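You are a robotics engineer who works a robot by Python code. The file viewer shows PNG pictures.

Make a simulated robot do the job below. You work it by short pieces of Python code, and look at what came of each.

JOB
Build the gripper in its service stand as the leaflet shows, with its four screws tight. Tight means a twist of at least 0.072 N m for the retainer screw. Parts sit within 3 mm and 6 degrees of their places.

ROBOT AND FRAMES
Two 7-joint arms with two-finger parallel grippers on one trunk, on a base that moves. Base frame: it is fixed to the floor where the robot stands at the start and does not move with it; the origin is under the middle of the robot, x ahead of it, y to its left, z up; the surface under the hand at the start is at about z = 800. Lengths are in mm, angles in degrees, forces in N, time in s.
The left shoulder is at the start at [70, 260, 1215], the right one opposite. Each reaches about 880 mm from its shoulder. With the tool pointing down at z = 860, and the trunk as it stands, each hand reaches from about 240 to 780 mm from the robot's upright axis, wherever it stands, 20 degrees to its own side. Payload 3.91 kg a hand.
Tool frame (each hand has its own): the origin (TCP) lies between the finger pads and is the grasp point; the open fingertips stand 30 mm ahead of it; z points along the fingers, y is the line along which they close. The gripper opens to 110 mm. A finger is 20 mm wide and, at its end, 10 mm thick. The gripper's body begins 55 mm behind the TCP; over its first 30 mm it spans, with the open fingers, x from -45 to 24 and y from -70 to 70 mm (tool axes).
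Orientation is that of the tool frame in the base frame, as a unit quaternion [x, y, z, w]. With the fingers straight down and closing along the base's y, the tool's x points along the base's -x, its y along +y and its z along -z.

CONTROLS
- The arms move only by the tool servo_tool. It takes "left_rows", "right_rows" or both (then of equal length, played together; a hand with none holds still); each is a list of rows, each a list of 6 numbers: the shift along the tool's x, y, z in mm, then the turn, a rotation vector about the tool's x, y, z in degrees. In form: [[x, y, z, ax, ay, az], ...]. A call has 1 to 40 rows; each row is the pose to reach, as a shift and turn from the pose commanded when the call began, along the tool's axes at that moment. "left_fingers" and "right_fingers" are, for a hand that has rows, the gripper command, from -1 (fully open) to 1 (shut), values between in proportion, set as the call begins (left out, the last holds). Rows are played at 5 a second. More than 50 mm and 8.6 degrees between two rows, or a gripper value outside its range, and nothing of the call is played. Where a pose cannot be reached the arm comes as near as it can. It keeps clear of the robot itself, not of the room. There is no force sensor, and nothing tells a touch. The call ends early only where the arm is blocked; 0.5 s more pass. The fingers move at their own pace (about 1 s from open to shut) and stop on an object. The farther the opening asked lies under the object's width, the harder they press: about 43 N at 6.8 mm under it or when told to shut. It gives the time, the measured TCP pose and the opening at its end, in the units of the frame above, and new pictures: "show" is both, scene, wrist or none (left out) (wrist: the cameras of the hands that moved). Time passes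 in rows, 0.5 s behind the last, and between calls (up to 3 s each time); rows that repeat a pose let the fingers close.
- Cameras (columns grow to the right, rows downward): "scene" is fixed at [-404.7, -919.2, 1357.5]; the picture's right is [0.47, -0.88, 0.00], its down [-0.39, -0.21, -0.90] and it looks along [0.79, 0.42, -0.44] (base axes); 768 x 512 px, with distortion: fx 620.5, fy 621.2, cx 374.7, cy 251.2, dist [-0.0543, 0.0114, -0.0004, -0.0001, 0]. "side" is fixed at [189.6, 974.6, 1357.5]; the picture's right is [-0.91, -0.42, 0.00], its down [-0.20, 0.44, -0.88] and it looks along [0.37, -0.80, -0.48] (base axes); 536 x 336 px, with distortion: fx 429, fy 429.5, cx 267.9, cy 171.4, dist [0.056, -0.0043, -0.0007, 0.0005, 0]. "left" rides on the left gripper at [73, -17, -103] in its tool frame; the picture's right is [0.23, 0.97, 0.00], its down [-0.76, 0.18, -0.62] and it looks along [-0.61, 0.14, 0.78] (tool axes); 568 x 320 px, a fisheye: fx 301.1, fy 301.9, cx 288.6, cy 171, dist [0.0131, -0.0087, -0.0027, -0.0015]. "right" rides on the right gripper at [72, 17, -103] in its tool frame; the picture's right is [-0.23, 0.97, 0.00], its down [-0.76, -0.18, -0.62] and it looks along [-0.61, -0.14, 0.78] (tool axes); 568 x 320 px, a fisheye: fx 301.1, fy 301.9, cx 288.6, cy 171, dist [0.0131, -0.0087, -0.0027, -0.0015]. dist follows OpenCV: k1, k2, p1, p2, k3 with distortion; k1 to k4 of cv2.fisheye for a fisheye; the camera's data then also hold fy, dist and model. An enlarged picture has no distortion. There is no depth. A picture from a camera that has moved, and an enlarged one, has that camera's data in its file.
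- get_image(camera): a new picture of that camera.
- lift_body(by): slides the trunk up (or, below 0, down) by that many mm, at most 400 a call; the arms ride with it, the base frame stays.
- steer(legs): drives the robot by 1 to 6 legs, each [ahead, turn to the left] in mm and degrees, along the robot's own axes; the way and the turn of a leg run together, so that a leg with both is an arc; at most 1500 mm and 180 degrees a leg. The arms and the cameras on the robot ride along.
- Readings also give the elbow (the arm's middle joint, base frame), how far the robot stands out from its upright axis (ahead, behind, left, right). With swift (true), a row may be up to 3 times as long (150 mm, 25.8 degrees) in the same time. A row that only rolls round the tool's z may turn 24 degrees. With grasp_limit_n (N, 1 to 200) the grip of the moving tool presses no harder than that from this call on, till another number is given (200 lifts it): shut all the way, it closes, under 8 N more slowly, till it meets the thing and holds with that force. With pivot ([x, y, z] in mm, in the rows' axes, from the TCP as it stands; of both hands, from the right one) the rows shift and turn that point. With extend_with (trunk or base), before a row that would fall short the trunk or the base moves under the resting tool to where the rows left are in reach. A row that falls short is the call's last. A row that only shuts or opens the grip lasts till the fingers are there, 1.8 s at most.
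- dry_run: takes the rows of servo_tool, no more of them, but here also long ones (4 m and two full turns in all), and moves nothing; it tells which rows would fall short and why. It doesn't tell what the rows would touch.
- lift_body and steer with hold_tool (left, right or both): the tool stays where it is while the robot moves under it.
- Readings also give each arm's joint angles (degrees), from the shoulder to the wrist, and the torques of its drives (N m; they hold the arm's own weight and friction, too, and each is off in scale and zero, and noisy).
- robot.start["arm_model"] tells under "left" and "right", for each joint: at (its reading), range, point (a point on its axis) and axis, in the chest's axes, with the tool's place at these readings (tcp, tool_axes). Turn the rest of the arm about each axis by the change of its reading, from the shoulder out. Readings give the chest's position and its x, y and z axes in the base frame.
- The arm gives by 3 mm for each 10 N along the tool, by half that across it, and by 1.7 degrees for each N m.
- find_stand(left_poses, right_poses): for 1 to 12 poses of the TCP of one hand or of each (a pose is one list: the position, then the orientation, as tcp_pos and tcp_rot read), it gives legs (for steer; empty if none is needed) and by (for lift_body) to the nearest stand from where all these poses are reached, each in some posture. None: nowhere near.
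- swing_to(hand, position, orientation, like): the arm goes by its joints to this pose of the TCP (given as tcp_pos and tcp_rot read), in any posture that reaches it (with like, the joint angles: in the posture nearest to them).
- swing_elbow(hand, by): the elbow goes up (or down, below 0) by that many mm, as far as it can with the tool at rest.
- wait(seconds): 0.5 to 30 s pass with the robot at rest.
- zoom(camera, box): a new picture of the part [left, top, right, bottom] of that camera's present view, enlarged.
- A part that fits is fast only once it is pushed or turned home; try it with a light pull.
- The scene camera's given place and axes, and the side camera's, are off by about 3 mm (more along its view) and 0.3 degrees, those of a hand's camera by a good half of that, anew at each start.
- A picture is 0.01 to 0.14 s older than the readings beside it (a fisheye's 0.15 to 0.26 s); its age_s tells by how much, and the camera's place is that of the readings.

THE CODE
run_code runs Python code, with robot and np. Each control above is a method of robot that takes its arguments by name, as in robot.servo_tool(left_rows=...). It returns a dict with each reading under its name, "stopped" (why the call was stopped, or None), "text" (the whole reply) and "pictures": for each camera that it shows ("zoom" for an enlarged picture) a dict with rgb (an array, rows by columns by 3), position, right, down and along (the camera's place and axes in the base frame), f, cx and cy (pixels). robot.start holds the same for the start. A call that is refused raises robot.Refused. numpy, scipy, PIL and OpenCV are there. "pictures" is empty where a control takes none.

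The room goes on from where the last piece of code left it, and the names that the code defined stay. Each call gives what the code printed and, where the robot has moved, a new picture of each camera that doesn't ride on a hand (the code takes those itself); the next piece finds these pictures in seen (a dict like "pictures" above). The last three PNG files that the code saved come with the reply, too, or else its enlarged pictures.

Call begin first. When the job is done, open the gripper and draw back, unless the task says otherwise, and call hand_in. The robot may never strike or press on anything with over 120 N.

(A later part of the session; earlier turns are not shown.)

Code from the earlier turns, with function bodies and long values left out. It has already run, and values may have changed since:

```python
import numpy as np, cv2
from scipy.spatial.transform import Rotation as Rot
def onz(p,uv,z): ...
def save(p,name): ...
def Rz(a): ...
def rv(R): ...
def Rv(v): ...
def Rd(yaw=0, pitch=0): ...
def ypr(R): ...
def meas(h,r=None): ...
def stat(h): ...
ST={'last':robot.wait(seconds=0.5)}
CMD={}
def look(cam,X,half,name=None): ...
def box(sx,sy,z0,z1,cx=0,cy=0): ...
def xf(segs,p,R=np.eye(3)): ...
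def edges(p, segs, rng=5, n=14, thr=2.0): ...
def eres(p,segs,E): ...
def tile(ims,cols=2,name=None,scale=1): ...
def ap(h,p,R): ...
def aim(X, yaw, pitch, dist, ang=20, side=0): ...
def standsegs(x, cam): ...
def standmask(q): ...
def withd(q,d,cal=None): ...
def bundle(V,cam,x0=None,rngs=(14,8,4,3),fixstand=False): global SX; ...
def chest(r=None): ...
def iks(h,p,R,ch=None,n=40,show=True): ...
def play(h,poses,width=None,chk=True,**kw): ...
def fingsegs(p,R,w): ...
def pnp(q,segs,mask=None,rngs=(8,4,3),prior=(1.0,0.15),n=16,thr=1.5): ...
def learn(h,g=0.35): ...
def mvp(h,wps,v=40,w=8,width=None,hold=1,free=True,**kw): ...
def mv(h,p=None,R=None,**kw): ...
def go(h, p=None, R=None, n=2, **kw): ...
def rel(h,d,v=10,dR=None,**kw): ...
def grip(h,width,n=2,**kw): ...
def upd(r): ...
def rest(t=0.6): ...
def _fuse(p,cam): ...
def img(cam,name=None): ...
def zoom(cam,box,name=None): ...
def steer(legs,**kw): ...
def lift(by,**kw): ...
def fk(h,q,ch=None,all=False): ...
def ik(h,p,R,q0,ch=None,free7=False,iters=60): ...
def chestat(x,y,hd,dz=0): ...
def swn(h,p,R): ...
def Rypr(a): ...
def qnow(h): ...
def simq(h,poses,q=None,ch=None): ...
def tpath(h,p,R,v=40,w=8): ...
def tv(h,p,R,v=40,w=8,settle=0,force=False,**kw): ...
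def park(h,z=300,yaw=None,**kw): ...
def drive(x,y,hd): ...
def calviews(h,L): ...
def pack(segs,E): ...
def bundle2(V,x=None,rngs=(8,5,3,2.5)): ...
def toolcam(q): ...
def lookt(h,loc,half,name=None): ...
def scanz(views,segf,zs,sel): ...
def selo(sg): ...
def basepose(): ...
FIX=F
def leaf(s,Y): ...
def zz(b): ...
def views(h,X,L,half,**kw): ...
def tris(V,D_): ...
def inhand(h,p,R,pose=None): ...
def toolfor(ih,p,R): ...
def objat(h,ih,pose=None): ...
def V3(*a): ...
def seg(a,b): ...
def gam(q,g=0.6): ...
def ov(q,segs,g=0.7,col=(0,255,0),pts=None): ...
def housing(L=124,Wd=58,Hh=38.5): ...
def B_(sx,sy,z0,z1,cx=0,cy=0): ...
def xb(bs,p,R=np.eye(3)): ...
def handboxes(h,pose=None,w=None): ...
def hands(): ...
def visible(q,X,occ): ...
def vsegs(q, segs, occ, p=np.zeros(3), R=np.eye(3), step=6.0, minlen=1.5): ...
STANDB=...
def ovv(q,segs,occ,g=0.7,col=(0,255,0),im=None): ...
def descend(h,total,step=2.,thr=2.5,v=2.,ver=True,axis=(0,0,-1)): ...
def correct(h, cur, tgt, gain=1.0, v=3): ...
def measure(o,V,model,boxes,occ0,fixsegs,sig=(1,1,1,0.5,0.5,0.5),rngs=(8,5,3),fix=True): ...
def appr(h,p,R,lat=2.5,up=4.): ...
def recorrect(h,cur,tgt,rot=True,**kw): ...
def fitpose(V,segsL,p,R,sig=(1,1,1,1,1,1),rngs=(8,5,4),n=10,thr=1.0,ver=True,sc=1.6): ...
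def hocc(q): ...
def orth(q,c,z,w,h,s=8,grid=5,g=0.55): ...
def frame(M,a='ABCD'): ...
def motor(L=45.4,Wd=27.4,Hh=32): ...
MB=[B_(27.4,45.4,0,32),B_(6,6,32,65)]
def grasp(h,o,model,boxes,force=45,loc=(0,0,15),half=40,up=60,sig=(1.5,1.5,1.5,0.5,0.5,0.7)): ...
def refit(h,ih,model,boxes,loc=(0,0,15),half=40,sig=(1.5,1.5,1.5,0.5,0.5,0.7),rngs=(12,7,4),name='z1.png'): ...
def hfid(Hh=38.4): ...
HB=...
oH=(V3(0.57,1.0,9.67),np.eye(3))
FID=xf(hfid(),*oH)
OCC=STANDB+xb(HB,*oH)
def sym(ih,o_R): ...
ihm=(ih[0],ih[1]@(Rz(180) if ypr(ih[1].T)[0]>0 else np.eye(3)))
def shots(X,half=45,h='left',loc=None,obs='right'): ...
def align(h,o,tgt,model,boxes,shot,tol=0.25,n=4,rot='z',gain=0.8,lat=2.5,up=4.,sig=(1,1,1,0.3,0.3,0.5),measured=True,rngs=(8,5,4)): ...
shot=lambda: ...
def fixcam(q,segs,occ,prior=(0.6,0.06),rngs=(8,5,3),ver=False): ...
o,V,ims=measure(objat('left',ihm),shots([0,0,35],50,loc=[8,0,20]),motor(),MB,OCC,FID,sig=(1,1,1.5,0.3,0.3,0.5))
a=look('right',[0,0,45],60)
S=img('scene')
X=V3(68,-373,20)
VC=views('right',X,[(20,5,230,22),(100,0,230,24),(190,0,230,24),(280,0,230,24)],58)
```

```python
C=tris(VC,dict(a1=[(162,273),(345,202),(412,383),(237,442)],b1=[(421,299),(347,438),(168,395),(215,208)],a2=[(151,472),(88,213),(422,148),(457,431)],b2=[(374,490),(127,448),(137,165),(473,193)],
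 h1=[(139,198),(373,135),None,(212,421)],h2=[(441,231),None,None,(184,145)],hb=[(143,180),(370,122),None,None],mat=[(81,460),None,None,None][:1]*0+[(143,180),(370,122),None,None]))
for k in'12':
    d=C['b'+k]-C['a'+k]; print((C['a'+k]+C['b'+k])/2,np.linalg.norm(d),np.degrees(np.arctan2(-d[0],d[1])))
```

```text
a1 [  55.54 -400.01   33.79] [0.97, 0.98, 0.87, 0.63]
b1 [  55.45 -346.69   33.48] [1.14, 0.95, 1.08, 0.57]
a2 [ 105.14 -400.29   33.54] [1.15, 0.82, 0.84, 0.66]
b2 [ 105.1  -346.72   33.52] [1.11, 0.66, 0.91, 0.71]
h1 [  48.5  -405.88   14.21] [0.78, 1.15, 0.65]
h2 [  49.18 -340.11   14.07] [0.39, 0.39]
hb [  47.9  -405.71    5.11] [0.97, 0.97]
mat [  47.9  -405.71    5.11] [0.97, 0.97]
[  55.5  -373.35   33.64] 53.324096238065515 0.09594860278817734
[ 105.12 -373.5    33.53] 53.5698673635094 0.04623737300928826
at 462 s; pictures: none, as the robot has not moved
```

```python
def cover(L=53.7,T=3.5,Hh=29): return box(T,L,0,Hh)
CB=[B_(3.5,53.7,0,29)]
oc=(V3(105.1,-373.5,4.5),np.eye(3))
tv('right',[105.1,-373.5,110],Rd(90),width=24,settle=1)
mv('right',[105.1,-373.5,53],Rd(90),v=15); go('right',[105.1,-373.5,53],Rd(90),n=1); stat('right')
q=lookt('right',[0,0,30],36); HOLD=lambda o:xb([B_(13,66,0,9.6)],*o); occ=hands()+xb(CB,*oc)+HOLD(oc)
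o2=fitpose([q],vsegs(q,cover(),occ,*oc),*oc,sig=(1.5,1.5,1.5,0.1,1,1),rngs=(12,8,4),n=5); print(o2[0],rv(o2[1]),inhand('right',*o2,pose=q['tool'])[0])
s=look('scene',[105,-373,25],55)
save(ov(q,xf(cover(),*o2)),'z1.png'); save(ov(s,xf(cover(),*o2)),'z2.png')
```

```text
right p [ 104.13 -372.88   53.3 ] ypr [89.86 -0.    0.  ] w 24.3 q [85.1, 35.0, -112.6, 64.0, -65.2, 7.2, 32.6] dcmd [-0.97  0.62  0.3 ]
fit d [-0.68  1.11 -0.3  -0.02 -0.74  0.24] n 54 med 0.51 inl 0.69
[ 104.42 -372.39    4.2 ] [-0.02 -0.74  0.24] [-0.48 -0.7  48.63]
at 472 s; pictures: scene, side, z1.png, z2.png
```

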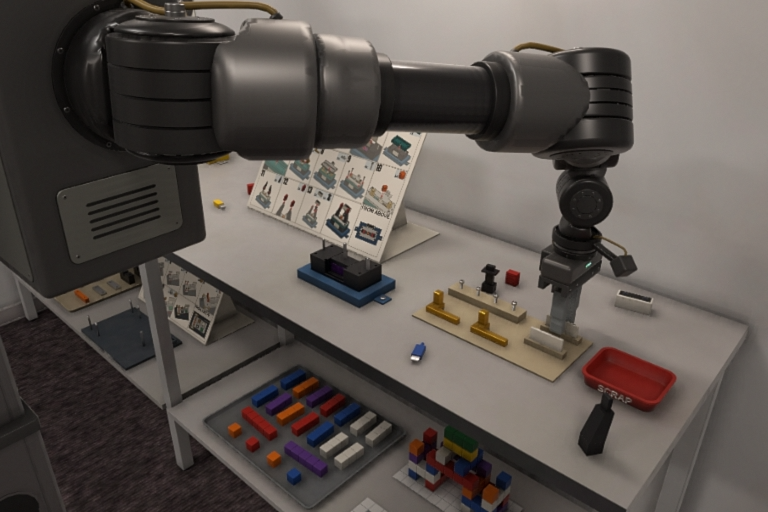

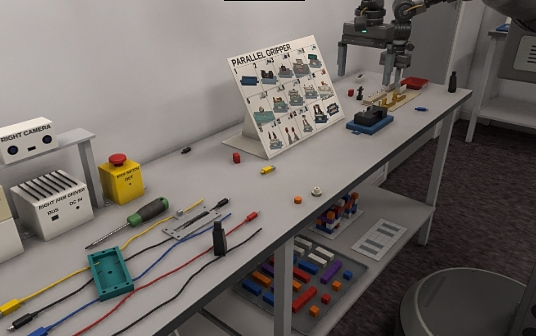

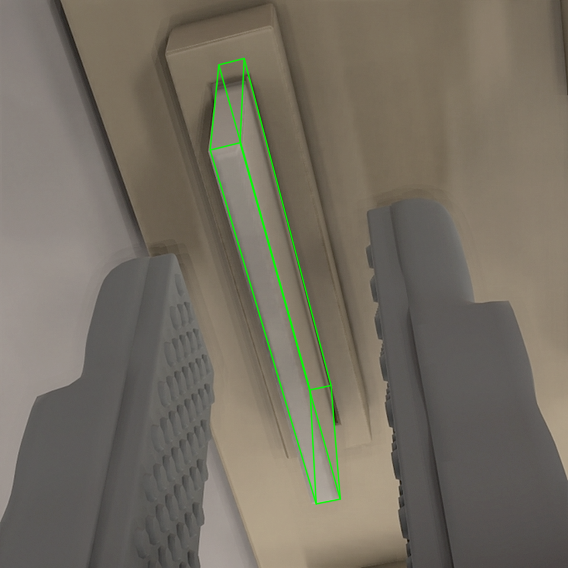

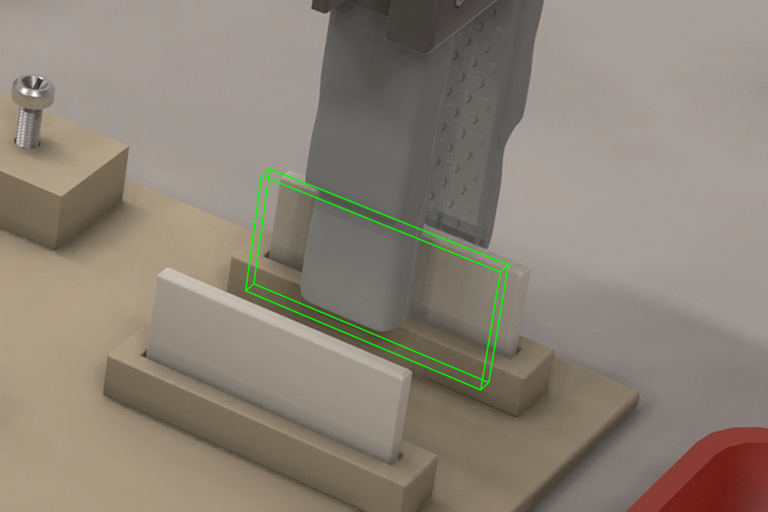

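```python
o2=(o2[0],Rz(rv(o2[1])[2]))
print(grip('right',0,8,grasp_limit_n=30)); ih=inhand('right',*o2); ih=(ih[0]*[1,0,1],ih[1])
rel('right',[0,0,14],v=3); rel('right',[0,0,80],v=15)
ih=refit('right',ih,cover(),CB,loc=(8,0,32),half=36,name='z3.png')
oM=(V3(0.7,1.3,15.6),np.eye(3)); OCC=STANDB+xb(HB,*oH)+xb(MB,*oM)
tgt=(oH[0]+[24,0,41.5],np.eye(3)); tp,tR=toolfor(ih,*tgt); print(tp,ypr(tR))
tv('right',tp+[0,-60,70],tR); tv('right',tp+[0,0,50],tR); go('right',tp+[0,0,4],tR); appr('right',tp,tR)
OBSL=aim([10,0,45],-60,28,330,20); print(OBSL[0]); tv('left',*OBSL); stat('left')
shot=lambda: shots([15,0,50],45,h='right',loc=[10,5,42],obs='left')
o,V,ims=measure(objat('right',ih),shot(),cover(),CB,OCC,FID,sig=(1,1,1,0.5,0.5,0.5)); tile(ims[:2],2,'z1.png'); save(ims[2],'z2.png')
```

```text
2.9
fit d [ 0.93  0.5  -1.41  0.06 -0.04  0.32] n 44 med 1.06 inl 0.57
in hand [-0.6   0.5  47.49] [89.95  0.06 -0.04] w 2.9
[25.12  0.43 98.66] [89.95 -0.04  0.06]
[-56.65 115.45 208.67]
left p [-58.36 117.88 209.9 ] ypr [-60.07  28.28   0.22] w 109.6 q [103.4, 32.0, -111.8, 129.9, -47.8, -16.1, 121.0] dcmd [-0.51  0.73  0.37]
fit d [-0.1  -0.5  -0.96 -0.06 -0.02  0.01] n 155 med 1.08 inl 0.55
pose [25.44  1.36 51.25] [-0.18 -0.1   0.08]
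at 488 s; pictures: scene, side, z3.png, z1.png, z2.png
```

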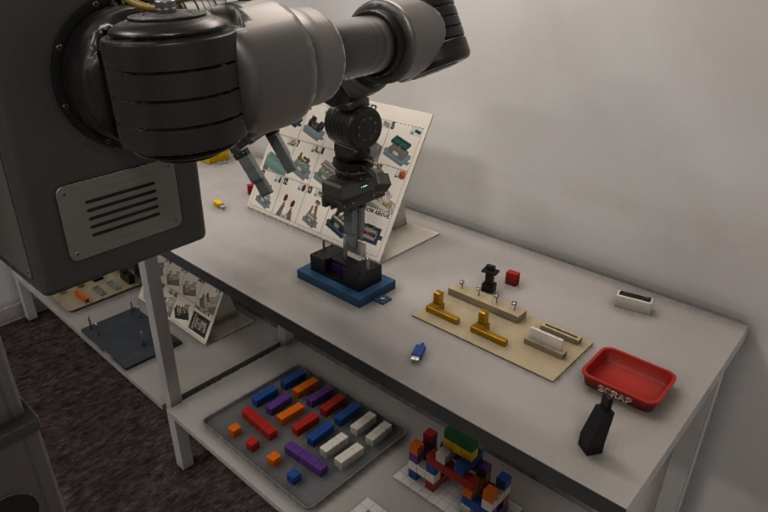

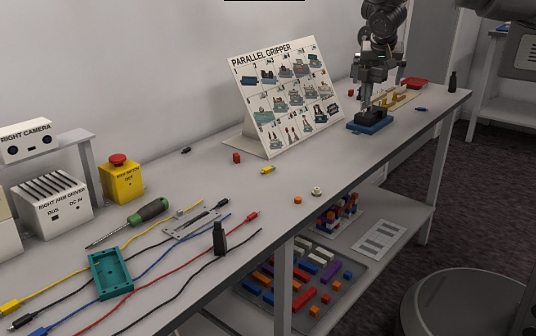

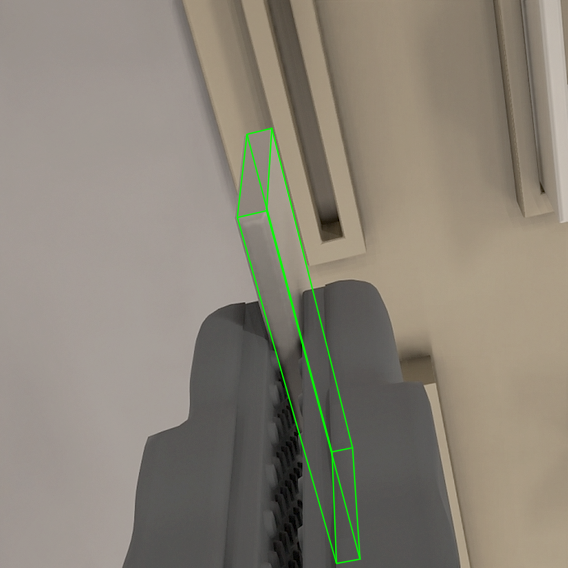

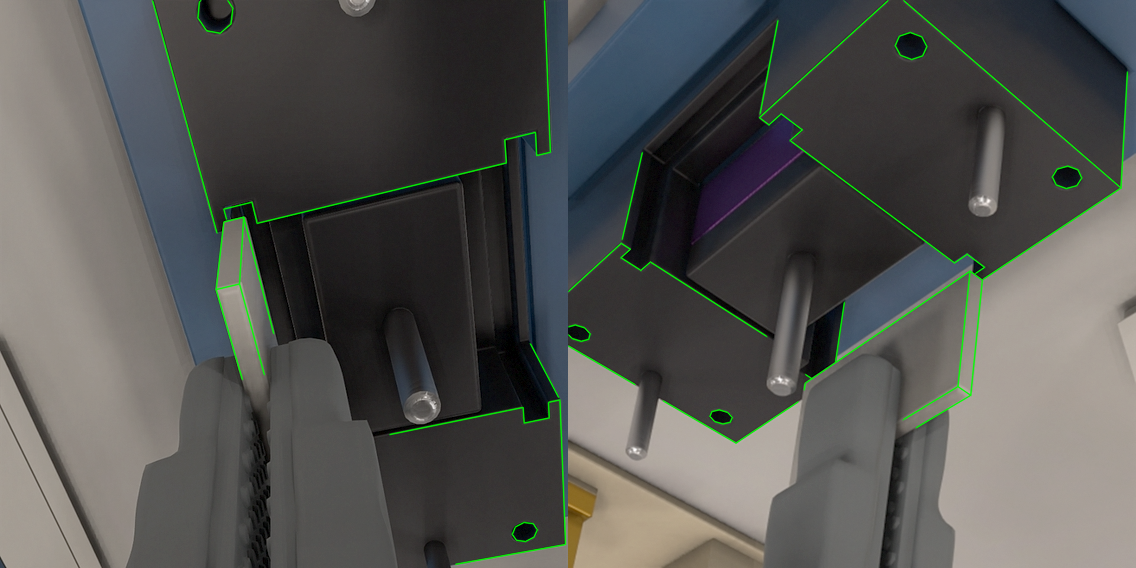

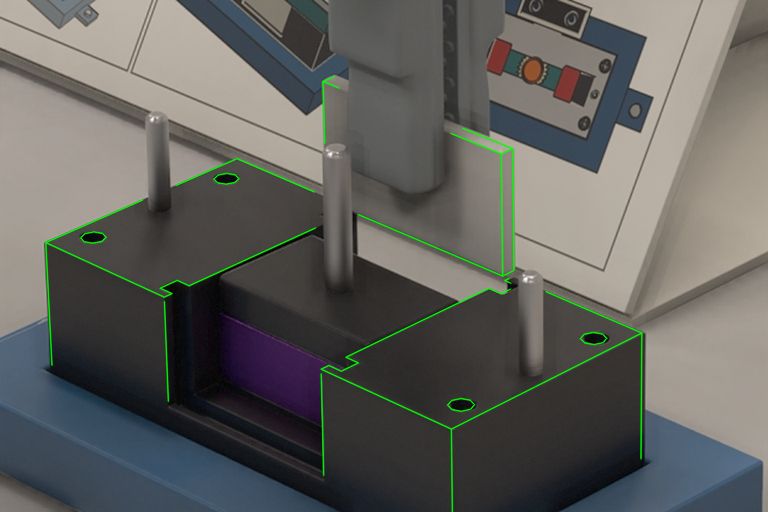

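```python
def cover(L=53.7,T=3.5,Hh=29.5): return box(T,L,0,Hh)
o=(o[0]-[0,0,0.5],o[1]); tgt=(oH[0]+[24,0,41],np.eye(3))
o=align('right',o,tgt,cover(),CB,shot,tol=0.3,n=4)
d=descend('right',8,step=2,thr=2.8)
o,V,ims=measure((o[0]-[0,0,d],o[1]),shot(),cover(),CB,OCC,FID,sig=(1,1,1.5,0.5,0.5,0.5)); tile(ims[:2],2,'z1.png'); save(ims[2],'z2.png')
```

```text
fit d [-0.51  0.12  0.33  0.03 -0.05  0.1 ] n 161 med 1.02 inl 0.60
pose [24.23  1.19 51.  ] [-0.15 -0.15  0.1 ]
fit d [-0.19 -0.07 -0.64  0.06 -0.28  0.02] n 153 med 0.91 inl 0.61
pose [24.31  0.97 50.03] [-0.09 -0.43  0.02]
ALIGN err [-0.26 -0.03 -0.64] [-0.09 -0.43  0.02]
descend [(2, -0.3, 0.3, 1.7), (4, -0.0, 1.5, 0.7), (6, 0.1, 0.9, 0.4), (8, -0.4, 0.2, 0.5)] tilt [-0.05  0.01  0.26]
fit d [ 0.7   0.27  0.48 -0.2  -0.3   0.04] n 110 med 1.00 inl 0.58
pose [25.01  1.24 42.51] [-0.29 -0.73  0.06]
at 495 s; pictures: scene, side, z1.png, z2.png
```

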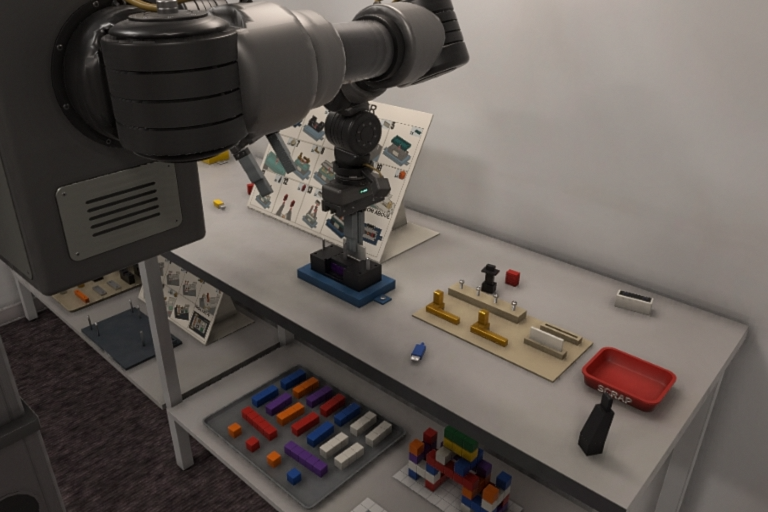

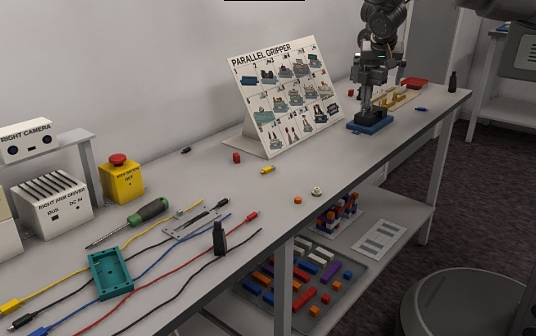

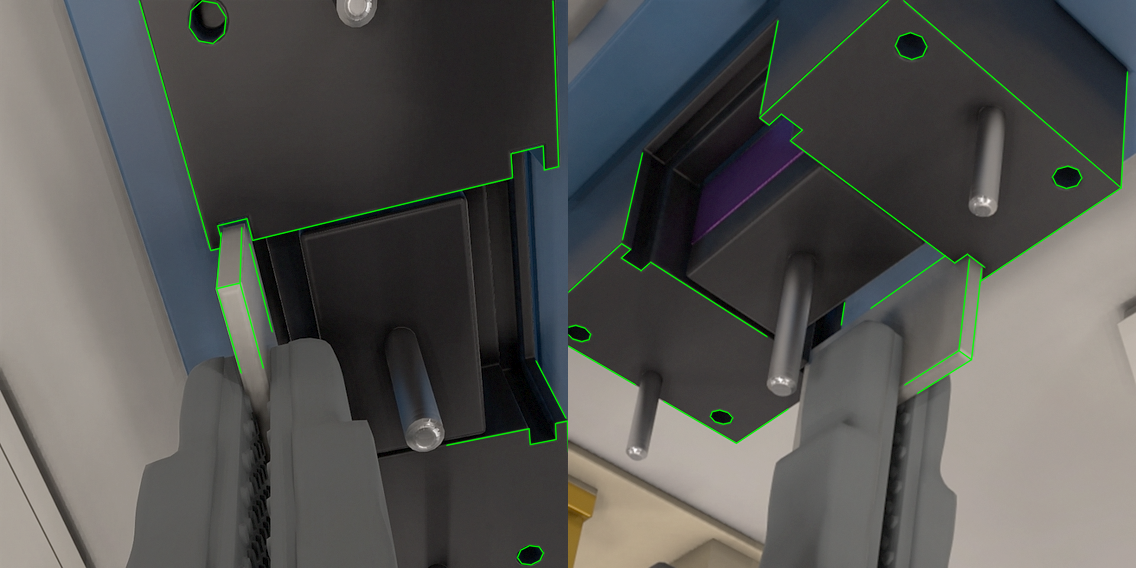

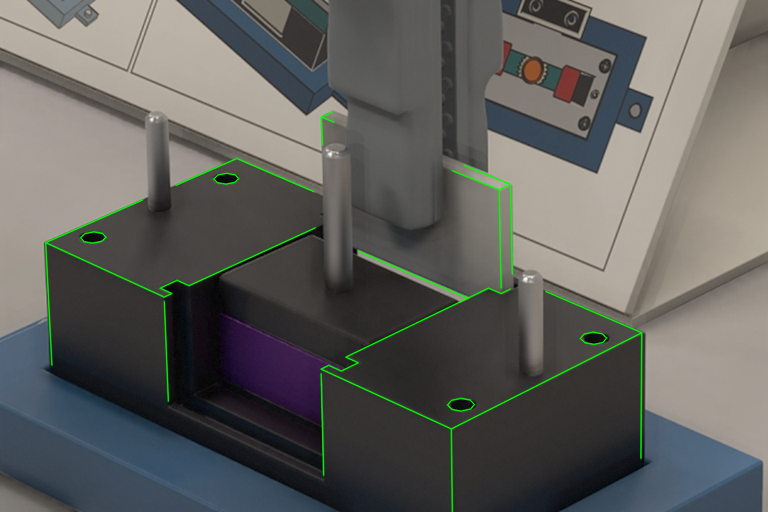

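```python
d=descend('right',8.5,step=3,thr=3)
print(grip('right',8,5)); rel('right',[0,0,50],v=10)
o,V,ims=measure((V3(24.57,1,18),np.eye(3)),shots([15,0,40],45,h='right',obs='left'),cover(),CB,OCC,FID,sig=(1,1,2,0.5,1,0.5)); tile([gam(v) for v in V[:2]],2,'z1.png'); save(ims[2],'z2.png')
```

```text
descend [(3, 0.1, 0.5, 0.7), (6, -0.7, 1.2, 1.9), (8.5, 0.3, 1.8, -0.5)] tilt [-0.12 -0.08  0.26]
8.4
fit d [ 0.03 -0.   -0.28 -0.07 -0.92 -0.2 ] n 60 med 0.92 inl 0.67
pose [24.6   1.   17.72] [-0.07 -0.92 -0.2 ]
at 501 s; pictures: scene, side, z1.png, z2.png
```

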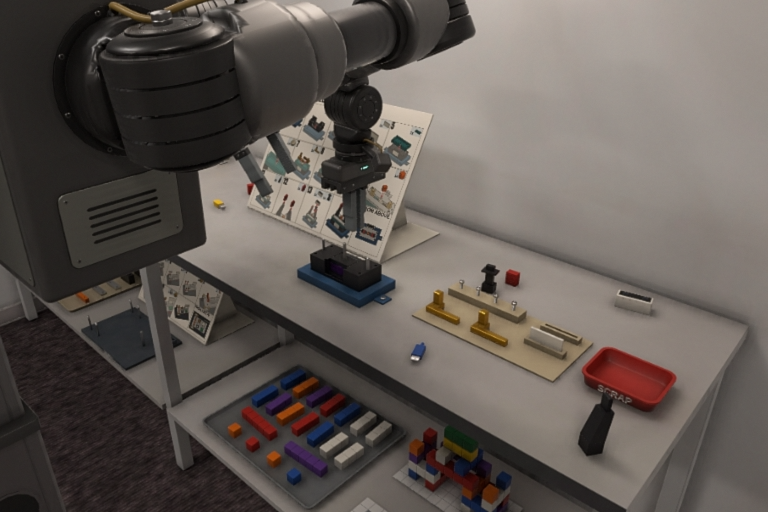

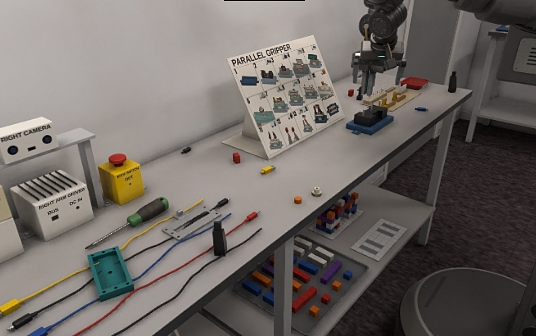

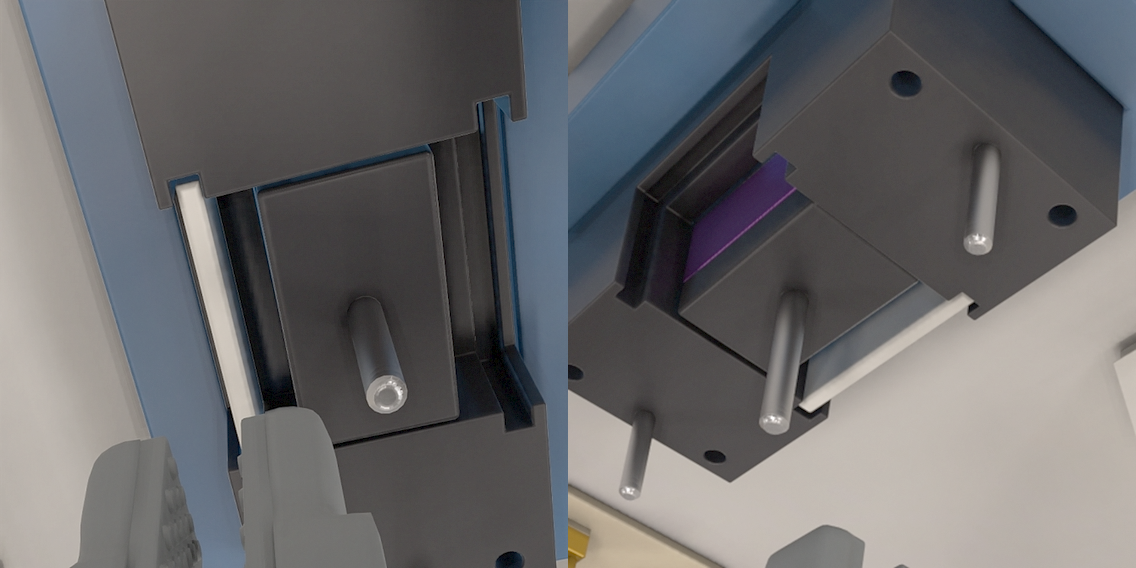

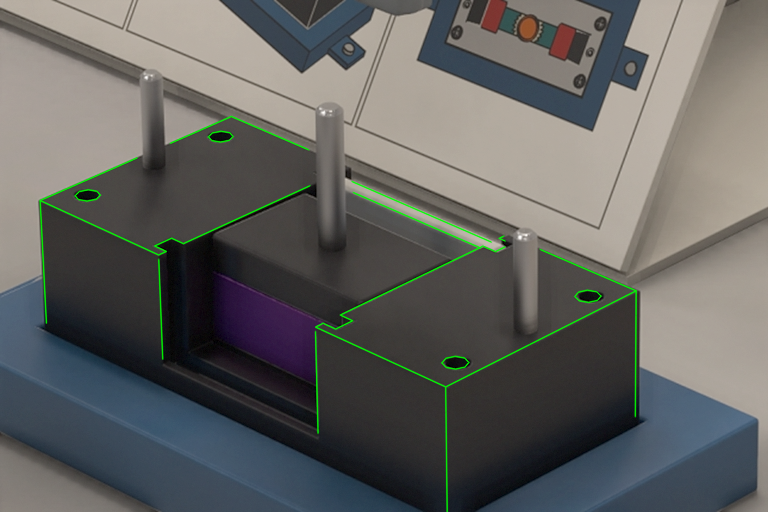

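```python
OBSL=aim([-10,10,45],-60,28,340,20); tv('left',*OBSL)
oc=(V3(55.3,-373.0,4.2),np.eye(3))
tv('right',[40,-100,160],Rd(90),width=24); tv('right',[55.3,-373,110],Rd(90),settle=1)
mv('right',[55.3,-373,53],Rd(90),v=15); go('right',[55.3,-373,53],Rd(90),n=1)
q=lookt('right',[0,0,30],36); occ=hands()+xb(CB,*oc)+HOLD(oc)
o2=fitpose([q],vsegs(q,cover(),occ,*oc),*oc,sig=(1.5,1.5,1.5,0.1,1,1),rngs=(12,8,4),n=5); ihh=inhand('right',o2[0]+o2[1]@[0,0,24],o2[1],pose=q['tool']); print(o2[0],rv(o2[1]),ihh[0])
assert abs(ihh[0][1])<1.5
o2=(o2[0],Rz(rv(o2[1])[2]))
print(grip('right',0,8,grasp_limit_n=30)); ih=inhand('right',*o2); ih=(ih[0]*[1,0,1],ih[1])
rel('right',[0,0,14],v=3); rel('right',[0,0,80],v=15)
ih=refit('right',ih,cover(),CB,loc=(8,0,32),half=36,name='z3.png')
tgt=(oH[0]+[-24,0,41],np.eye(3)); tp,tR=toolfor(ih,*tgt); print(tp,ypr(tR))
tv('right',tp+[0,-60,70],tR); tv('right',tp+[0,0,50],tR); go('right',tp+[0,0,4],tR); appr('right',tp,tR)
shot=lambda: shots([-15,0,50],45,h='right',loc=[10,-5,42],obs='left')
o=align('right',objat('right',ih),tgt,cover(),CB,shot,tol=0.3,n=4,measured=False)
```

```text
fit d [-0.67 -0.31 -0.09 -0.01 -0.94  0.31] n 54 med 0.54 inl 0.70
[  54.63 -373.31    4.11] [-0.01 -0.94  0.31] [-0.78 -0.1  26.89]
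3.0
fit d [ 0.38  0.44 -1.24  0.06 -0.38  0.06] n 45 med 0.83 inl 0.64
in hand [-0.07  0.44 49.15] [89.77  0.06 -0.38] w 3.0
[-22.93   1.26  99.82] [89.77 -0.38  0.06]
fixcam right [-0.29 -0.77  0.68  0.02 -0.02  0.18] 1.03 45
fit d [-0.05 -0.48 -0.74 -0.11 -0.24 -0.  ] n 167 med 1.04 inl 0.54
pose [-22.94   1.39  49.91] [-0.26 -0.61 -0.07]
fit d [ 0.98  0.5   0.21 -0.14 -0.08 -0.04] n 168 med 1.06 inl 0.52
pose [-22.35   1.58  50.88] [-0.41 -0.69 -0.04]
fit d [-0.39 -0.72 -0.34 -0.13 -0.13 -0.26] n 166 med 1.07 inl 0.55
pose [-23.6    0.4   50.33] [-0.54 -0.82 -0.26]
fit d [-0.45  0.75 -0.21  0.02  0.04  0.28] n 162 med 0.95 inl 0.56
pose [-23.91   1.63  50.46] [-0.51 -0.78  0.28]
fit d [-0.35 -0.9  -0.09  0.08 -0.02 -0.18] n 168 med 1.06 inl 0.61
pose [-23.88   0.22  50.58] [-0.44 -0.79 -0.19]
ALIGN err [-0.45 -0.78 -0.09] [-0.44 -0.79 -0.19]
at 532 s; pictures: scene, side, z3.png, z1.png, z2.png
```

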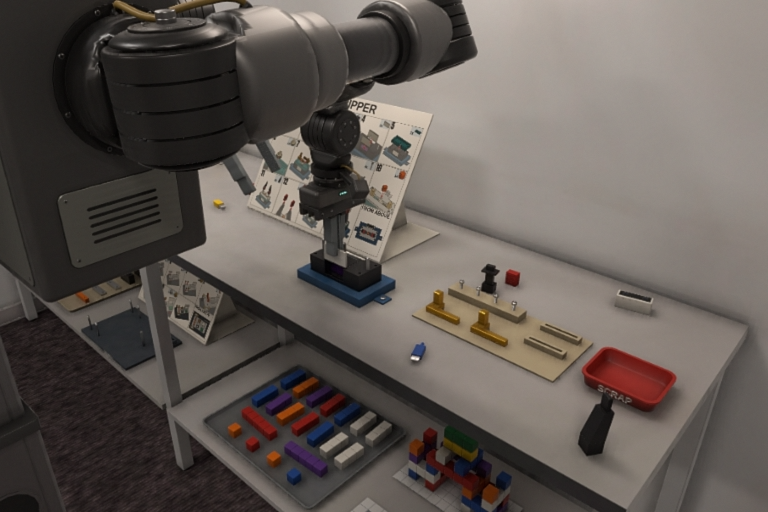

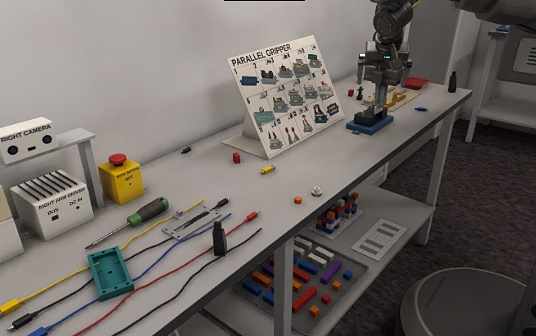

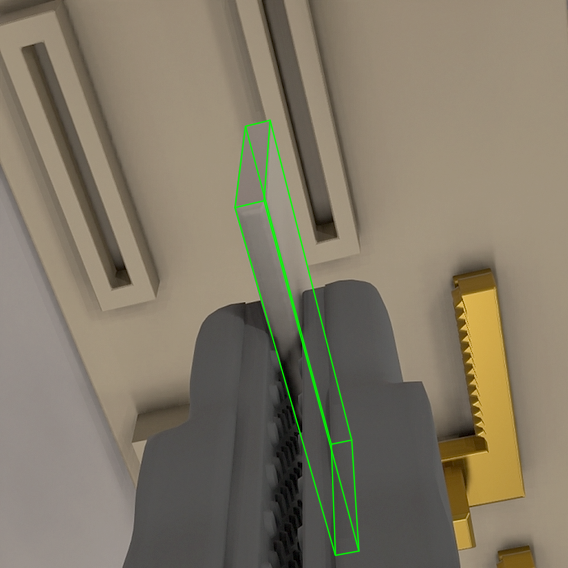

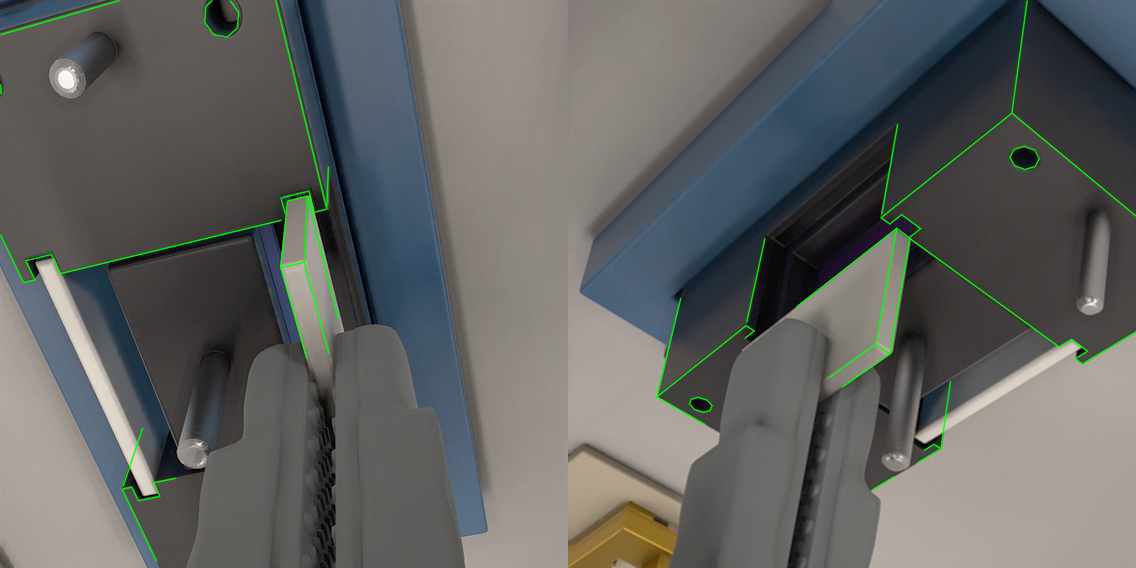

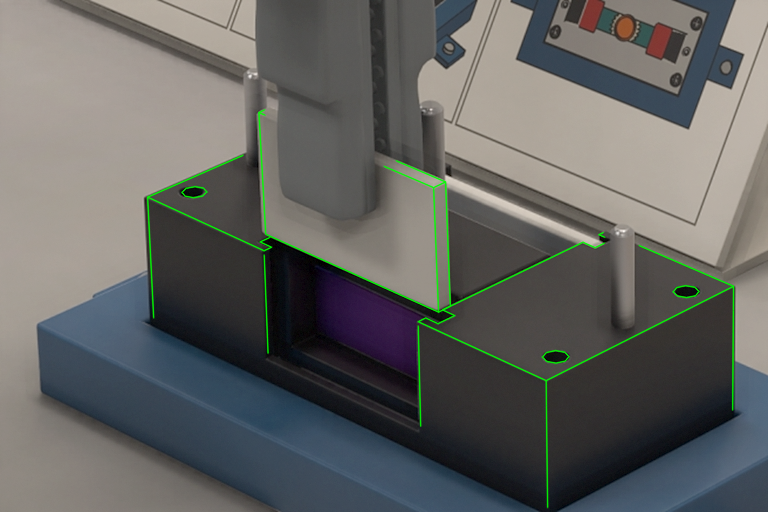

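```python
def nudge(h,d,tol=0.13,n=14,ver=True,maxstep=0.4):
    d=np.asarray(d,float); got=np.zeros(3); prev=meas(h)[0]; log=[]; c0=CMD[h][0].copy()
    for i in range(n):
        e=d-got
        if np.abs(e[:2]).max()<tol and abs(e[2])<0.6: break
        s=np.clip(e*0.9,-maxstep,maxstep); s[np.abs(e)<tol*0.7]=0
        if abs(e[2])<0.5: s[2]=0
        rel(h,s,v=1,hold=0); cur=meas(h)[0]; dv=cur-prev; prev=cur
        if np.linalg.norm(dv)>0.95: log.append(('jump',dv.round(2).tolist())); got=None; break
        got+=dv; log.append(got.round(2).tolist())
    if ver: print('nudge',d,log,'cmd moved',CMD[h][0]-c0)
    return got
g=nudge('right',np.r_[(tgt[0]-o[0])[:2],0])
o,V,ims=measure((tgt[0],o[1]),shot(),cover(),CB,OCC,FID,sig=(1,1,1,0.3,0.3,0.5))
```

```text
nudge [0.45 0.78 0.  ] [('jump', [2.11, -0.17, 0.2])] cmd moved [0.4 0.4 0. ]
fit d [ 0.63  0.15 -0.4  -0.21 -0.07  0.13] n 159 med 1.02 inl 0.55
pose [-22.8    1.15  50.27] [-0.64 -0.86 -0.05]
at 533 s; pictures: scene, side, 666_zoom.png, 667_zoom.png, 668_zoom.png
```

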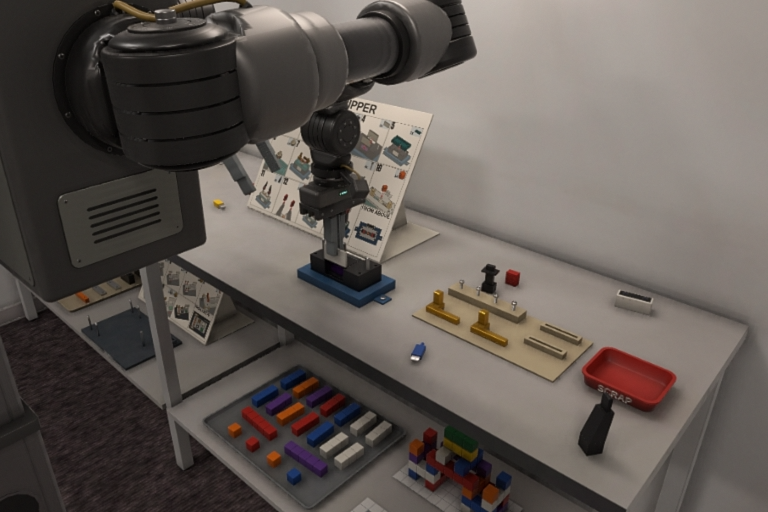

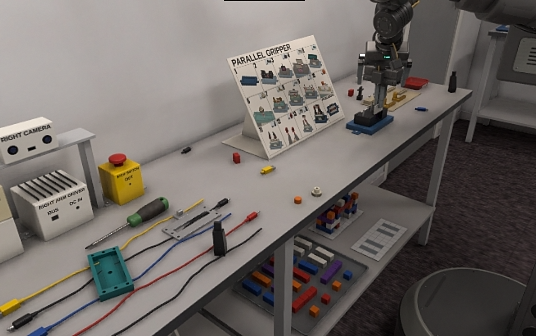

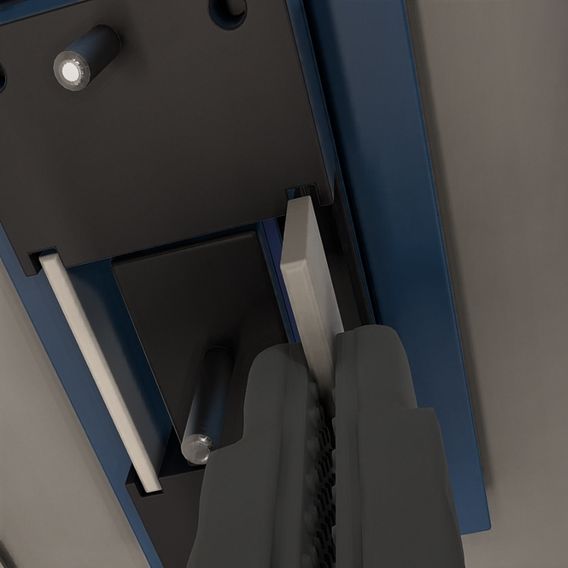

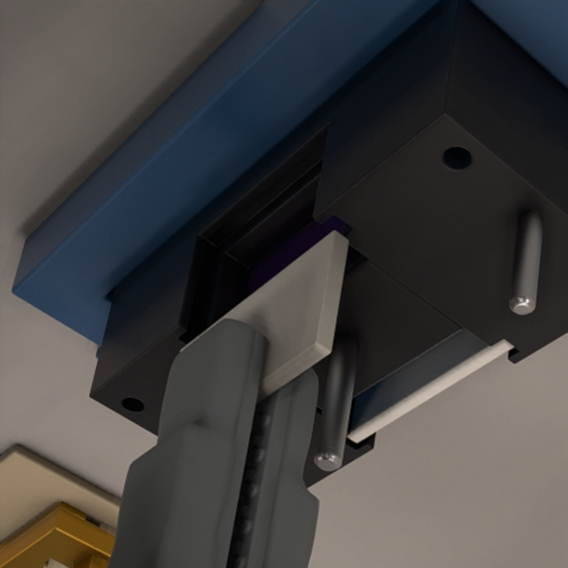

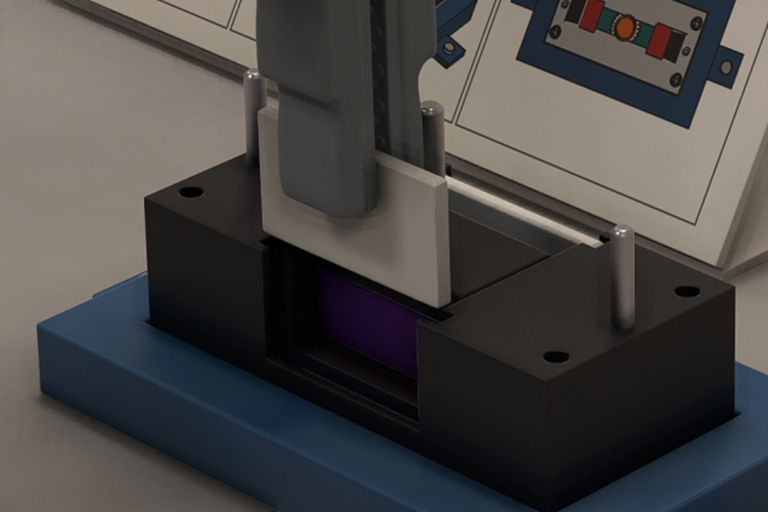

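```python
lib13=r'''
def fixcam(q,segs,occ,prior=(0.6,0.06),rngs=(8,5,3),ver=False):
    if q['cam'] in FIX: prior=(0.3,0.15)
    sg=vsegs(q,segs,occ); c,d,e=pnp(q,sg,None,rngs,prior,n=5,thr=1.0); c['_g']=q['_g']
    if ver or e>1.2 or np.abs(d[:3]).max()>2.5: print('fixcam',q['cam'],d,round(e,2),len(sg))
    return c
def measure(o,V,model,boxes,occ0,fixsegs,sig=(1,1,1,0.5,0.5,0.5),rngs=(8,5,3),fix=True,ver=True):
    occ=hands()+xb(boxes,*o)+occ0
    V=[fixcam(q,fixsegs,occ) for q in V] if fix else V
    o2=fitpose(V,[vsegs(q,model,occ,*o) for q in V],*o,n=5,sig=sig,rngs=rngs,ver=False)
    if ver: print('pose',o2[0],rv(o2[1]))
    occ=hands()+xb(boxes,*o2)+occ0
    return o2,V,[ovv(q,fixsegs+xf(model,*o2),occ) for q in V]
def show(ims):
    if len(ims)>2: tile(ims[:2],2,'z1.png'); save(ims[2],'z2.png')
    else: tile(ims,2,'z1.png')
def align(h,o,tgt,model,boxes,shot,n=3,tilt=0.,sig=(1,1,1,0.4,0.4,0.5),rngs=(10,6,4),dith=0.7):
    # average the part's pose relative to the command over n measurements
    ps=[];Rs=[]; R_ref=None
    for it in range(n):
        o,V,ims=measure(o,shot(),model,boxes,OCC,FID,sig=sig,rngs=rngs); ST['V']=V
        cp,cR=CMD[h]; ps.append(cR.T@(o[0]-cp)); Rs.append(cR.T@o[1])
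        ihc=(np.mean(ps,0),Rot.from_matrix(Rs).mean().as_matrix()); om=(cp+cR@ihc[0],cR@ihc[1])
        er=rv(tgt[1]@om[1].T); dR=Rv(er*[tilt,tilt,1]); Rn=dR@cR
        pn=np.asarray(tgt[0],float)-Rn@ihc[0]
        dz=0 if it==n-1 else dith*(1+it%2)
        mv(h,pn+[0,0,dz],Rn,v=2,free=False); o=(np.asarray(tgt[0],float)+[0,0,dz],Rn@ihc[1])
    print('ALIGN scatter',np.std(ps,0),'tilt left',rv(o[1]@tgt[1].T)); show(ims); ST['ihc']=ihc
    return o
def wiggle(h,dz,r=0.7,turns=2,per=6,yaw=0.,tail=2):
    p,R=CMD[h]; n=int(turns*per); ps=[]
    for i in range(1,n+1):
        a=2*np.pi*i/per; rr=r*min(1,i/2)
        ps.append((p+[rr*np.cos(a),rr*np.sin(a),-dz*i/n],Rz(yaw*np.sin(a*0.6))@R))
    ps+=[(p-[0,0,dz],R)]*tail; play(h,ps,chk=False)
    dv=meas(h)[0]-CMD[h][0]; print('wiggle dev',dv,rv(meas(h)[1]@R.T)); return dv
def shots(X,half=45,h='left',loc=None,obs='right',scene=True):
    V=[look(h,X,half) if loc is None else lookt(h,loc,half)]
    if obs: V.append(look(obs,X,half*1.25))
    if scene: V.append(look('scene',X,max(half*1.1,55)))
    return V
'''
open('lib13.py','w').write(lib13); exec(lib13)
o=align('right',o,tgt,cover(),CB,shot,n=3)
wiggle('right',6,r=0.5)
o,V,ims=measure((o[0]-[0,0,6],o[1]),shot(),cover(),CB,OCC,FID,sig=(1,1,2,0.5,0.5,0.5),rngs=(14,8,4)); show(ims)
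```

```text
pose [-22.84   1.07  50.35] [-0.63 -0.84 -0.09]
fixcam left [-0.54  1.55  0.37  0.04 -0.03  0.02] 1.46 59
pose [-23.24   0.26  51.61] [-0.08 -0.73 -1.04]
pose [-23.52   1.24  51.64] [-0.53 -0.73  0.28]
ALIGN scatter [0.32 0.09 0.23] tilt left [-0.41 -0.77  0.  ]
wiggle dev [ 0.49 -0.36 -0.57] [-0.17 -0.21  0.05]
pose [-23.3    1.45  44.76] [ 0.06 -0.74  0.39]
at 540 s; pictures: scene, side, z1.png, z2.png
```

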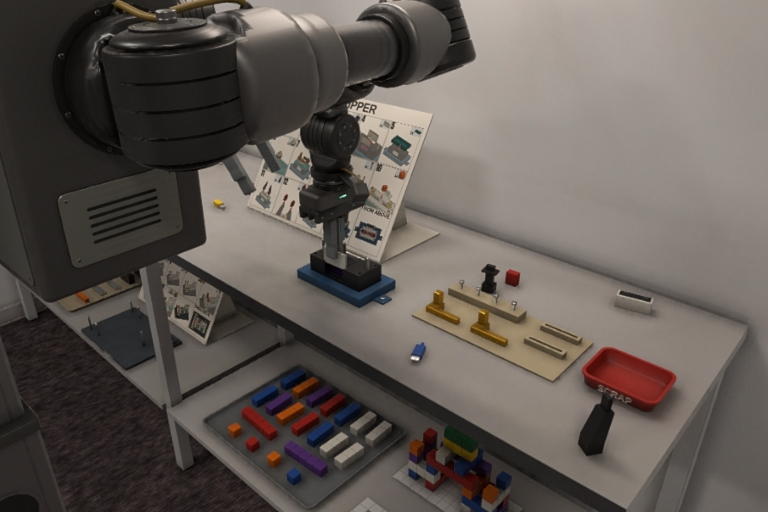

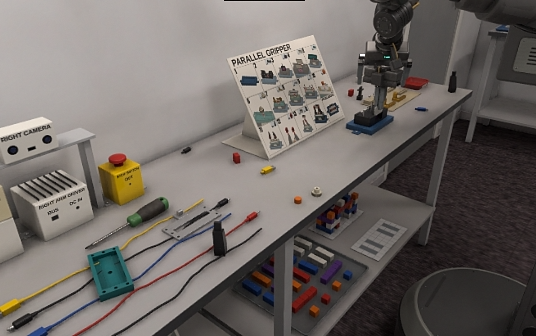

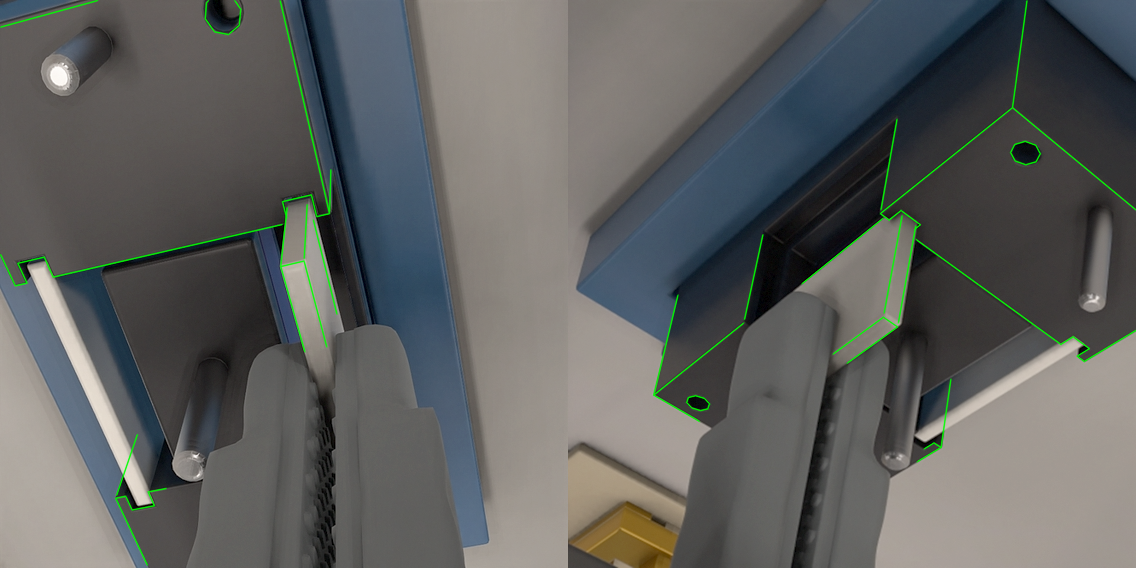

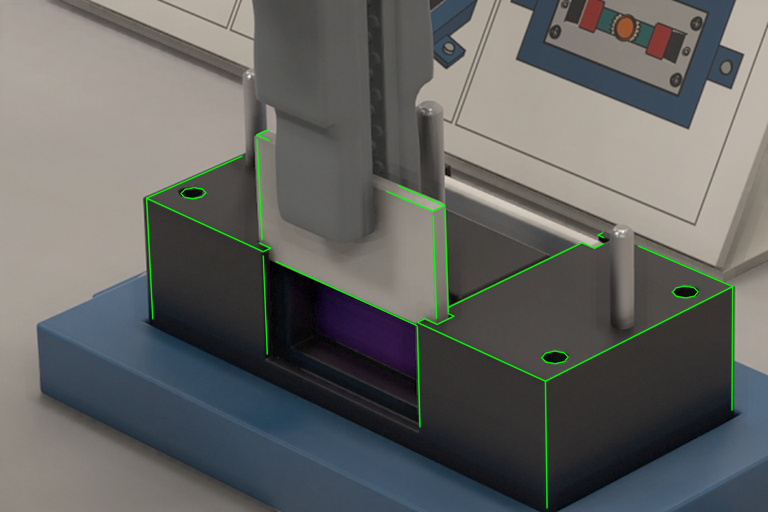

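```python
d=descend('right',12,step=3,thr=3)
print(grip('right',8,5)); rel('right',[0,0,50],v=10)
o,V,ims=measure((V3(-23.4,1,17.7),np.eye(3)),shots([0,0,40],45,h='right',obs='left'),cover(),CB,OCC,FID,sig=(1,1,2,0.5,1,0.5)); tile([gam(V[1]),ims[2]],2,'z1.png')
assert abs(o[0][2]-17.7)<1.5
park('right',z=280,width=110); park('left',z=280)
drive(-505,760,-20)
X=V3(33,975,10)
VT=views('left',X,[(-40,5,260,22),(-110,0,260,24),(-200,0,260,24),(-290,0,260,24)],75)
tile([gam(v) for v in VT],2,'z2.png');
```

```text
descend [(3, 0.2, 0.6, 0.2), (6, 0.9, 0.6, 0.1), (9, 1.4, -0.1, 0.4), (12, -0.2, -0.6, 0.3)] tilt [-0.17 -0.21  0.05]
7.9
pose [-23.04   1.    18.14] [-0.15 -0.69 -0.33]
base [-506.05    5.26  -90.98]
base [-504.88    4.74  -90.08]
base [-503.91  760.52  -89.88]
base [-506.62  765.28  -19.38]
at 579 s; pictures: scene, side, z1.png, z2.png
```

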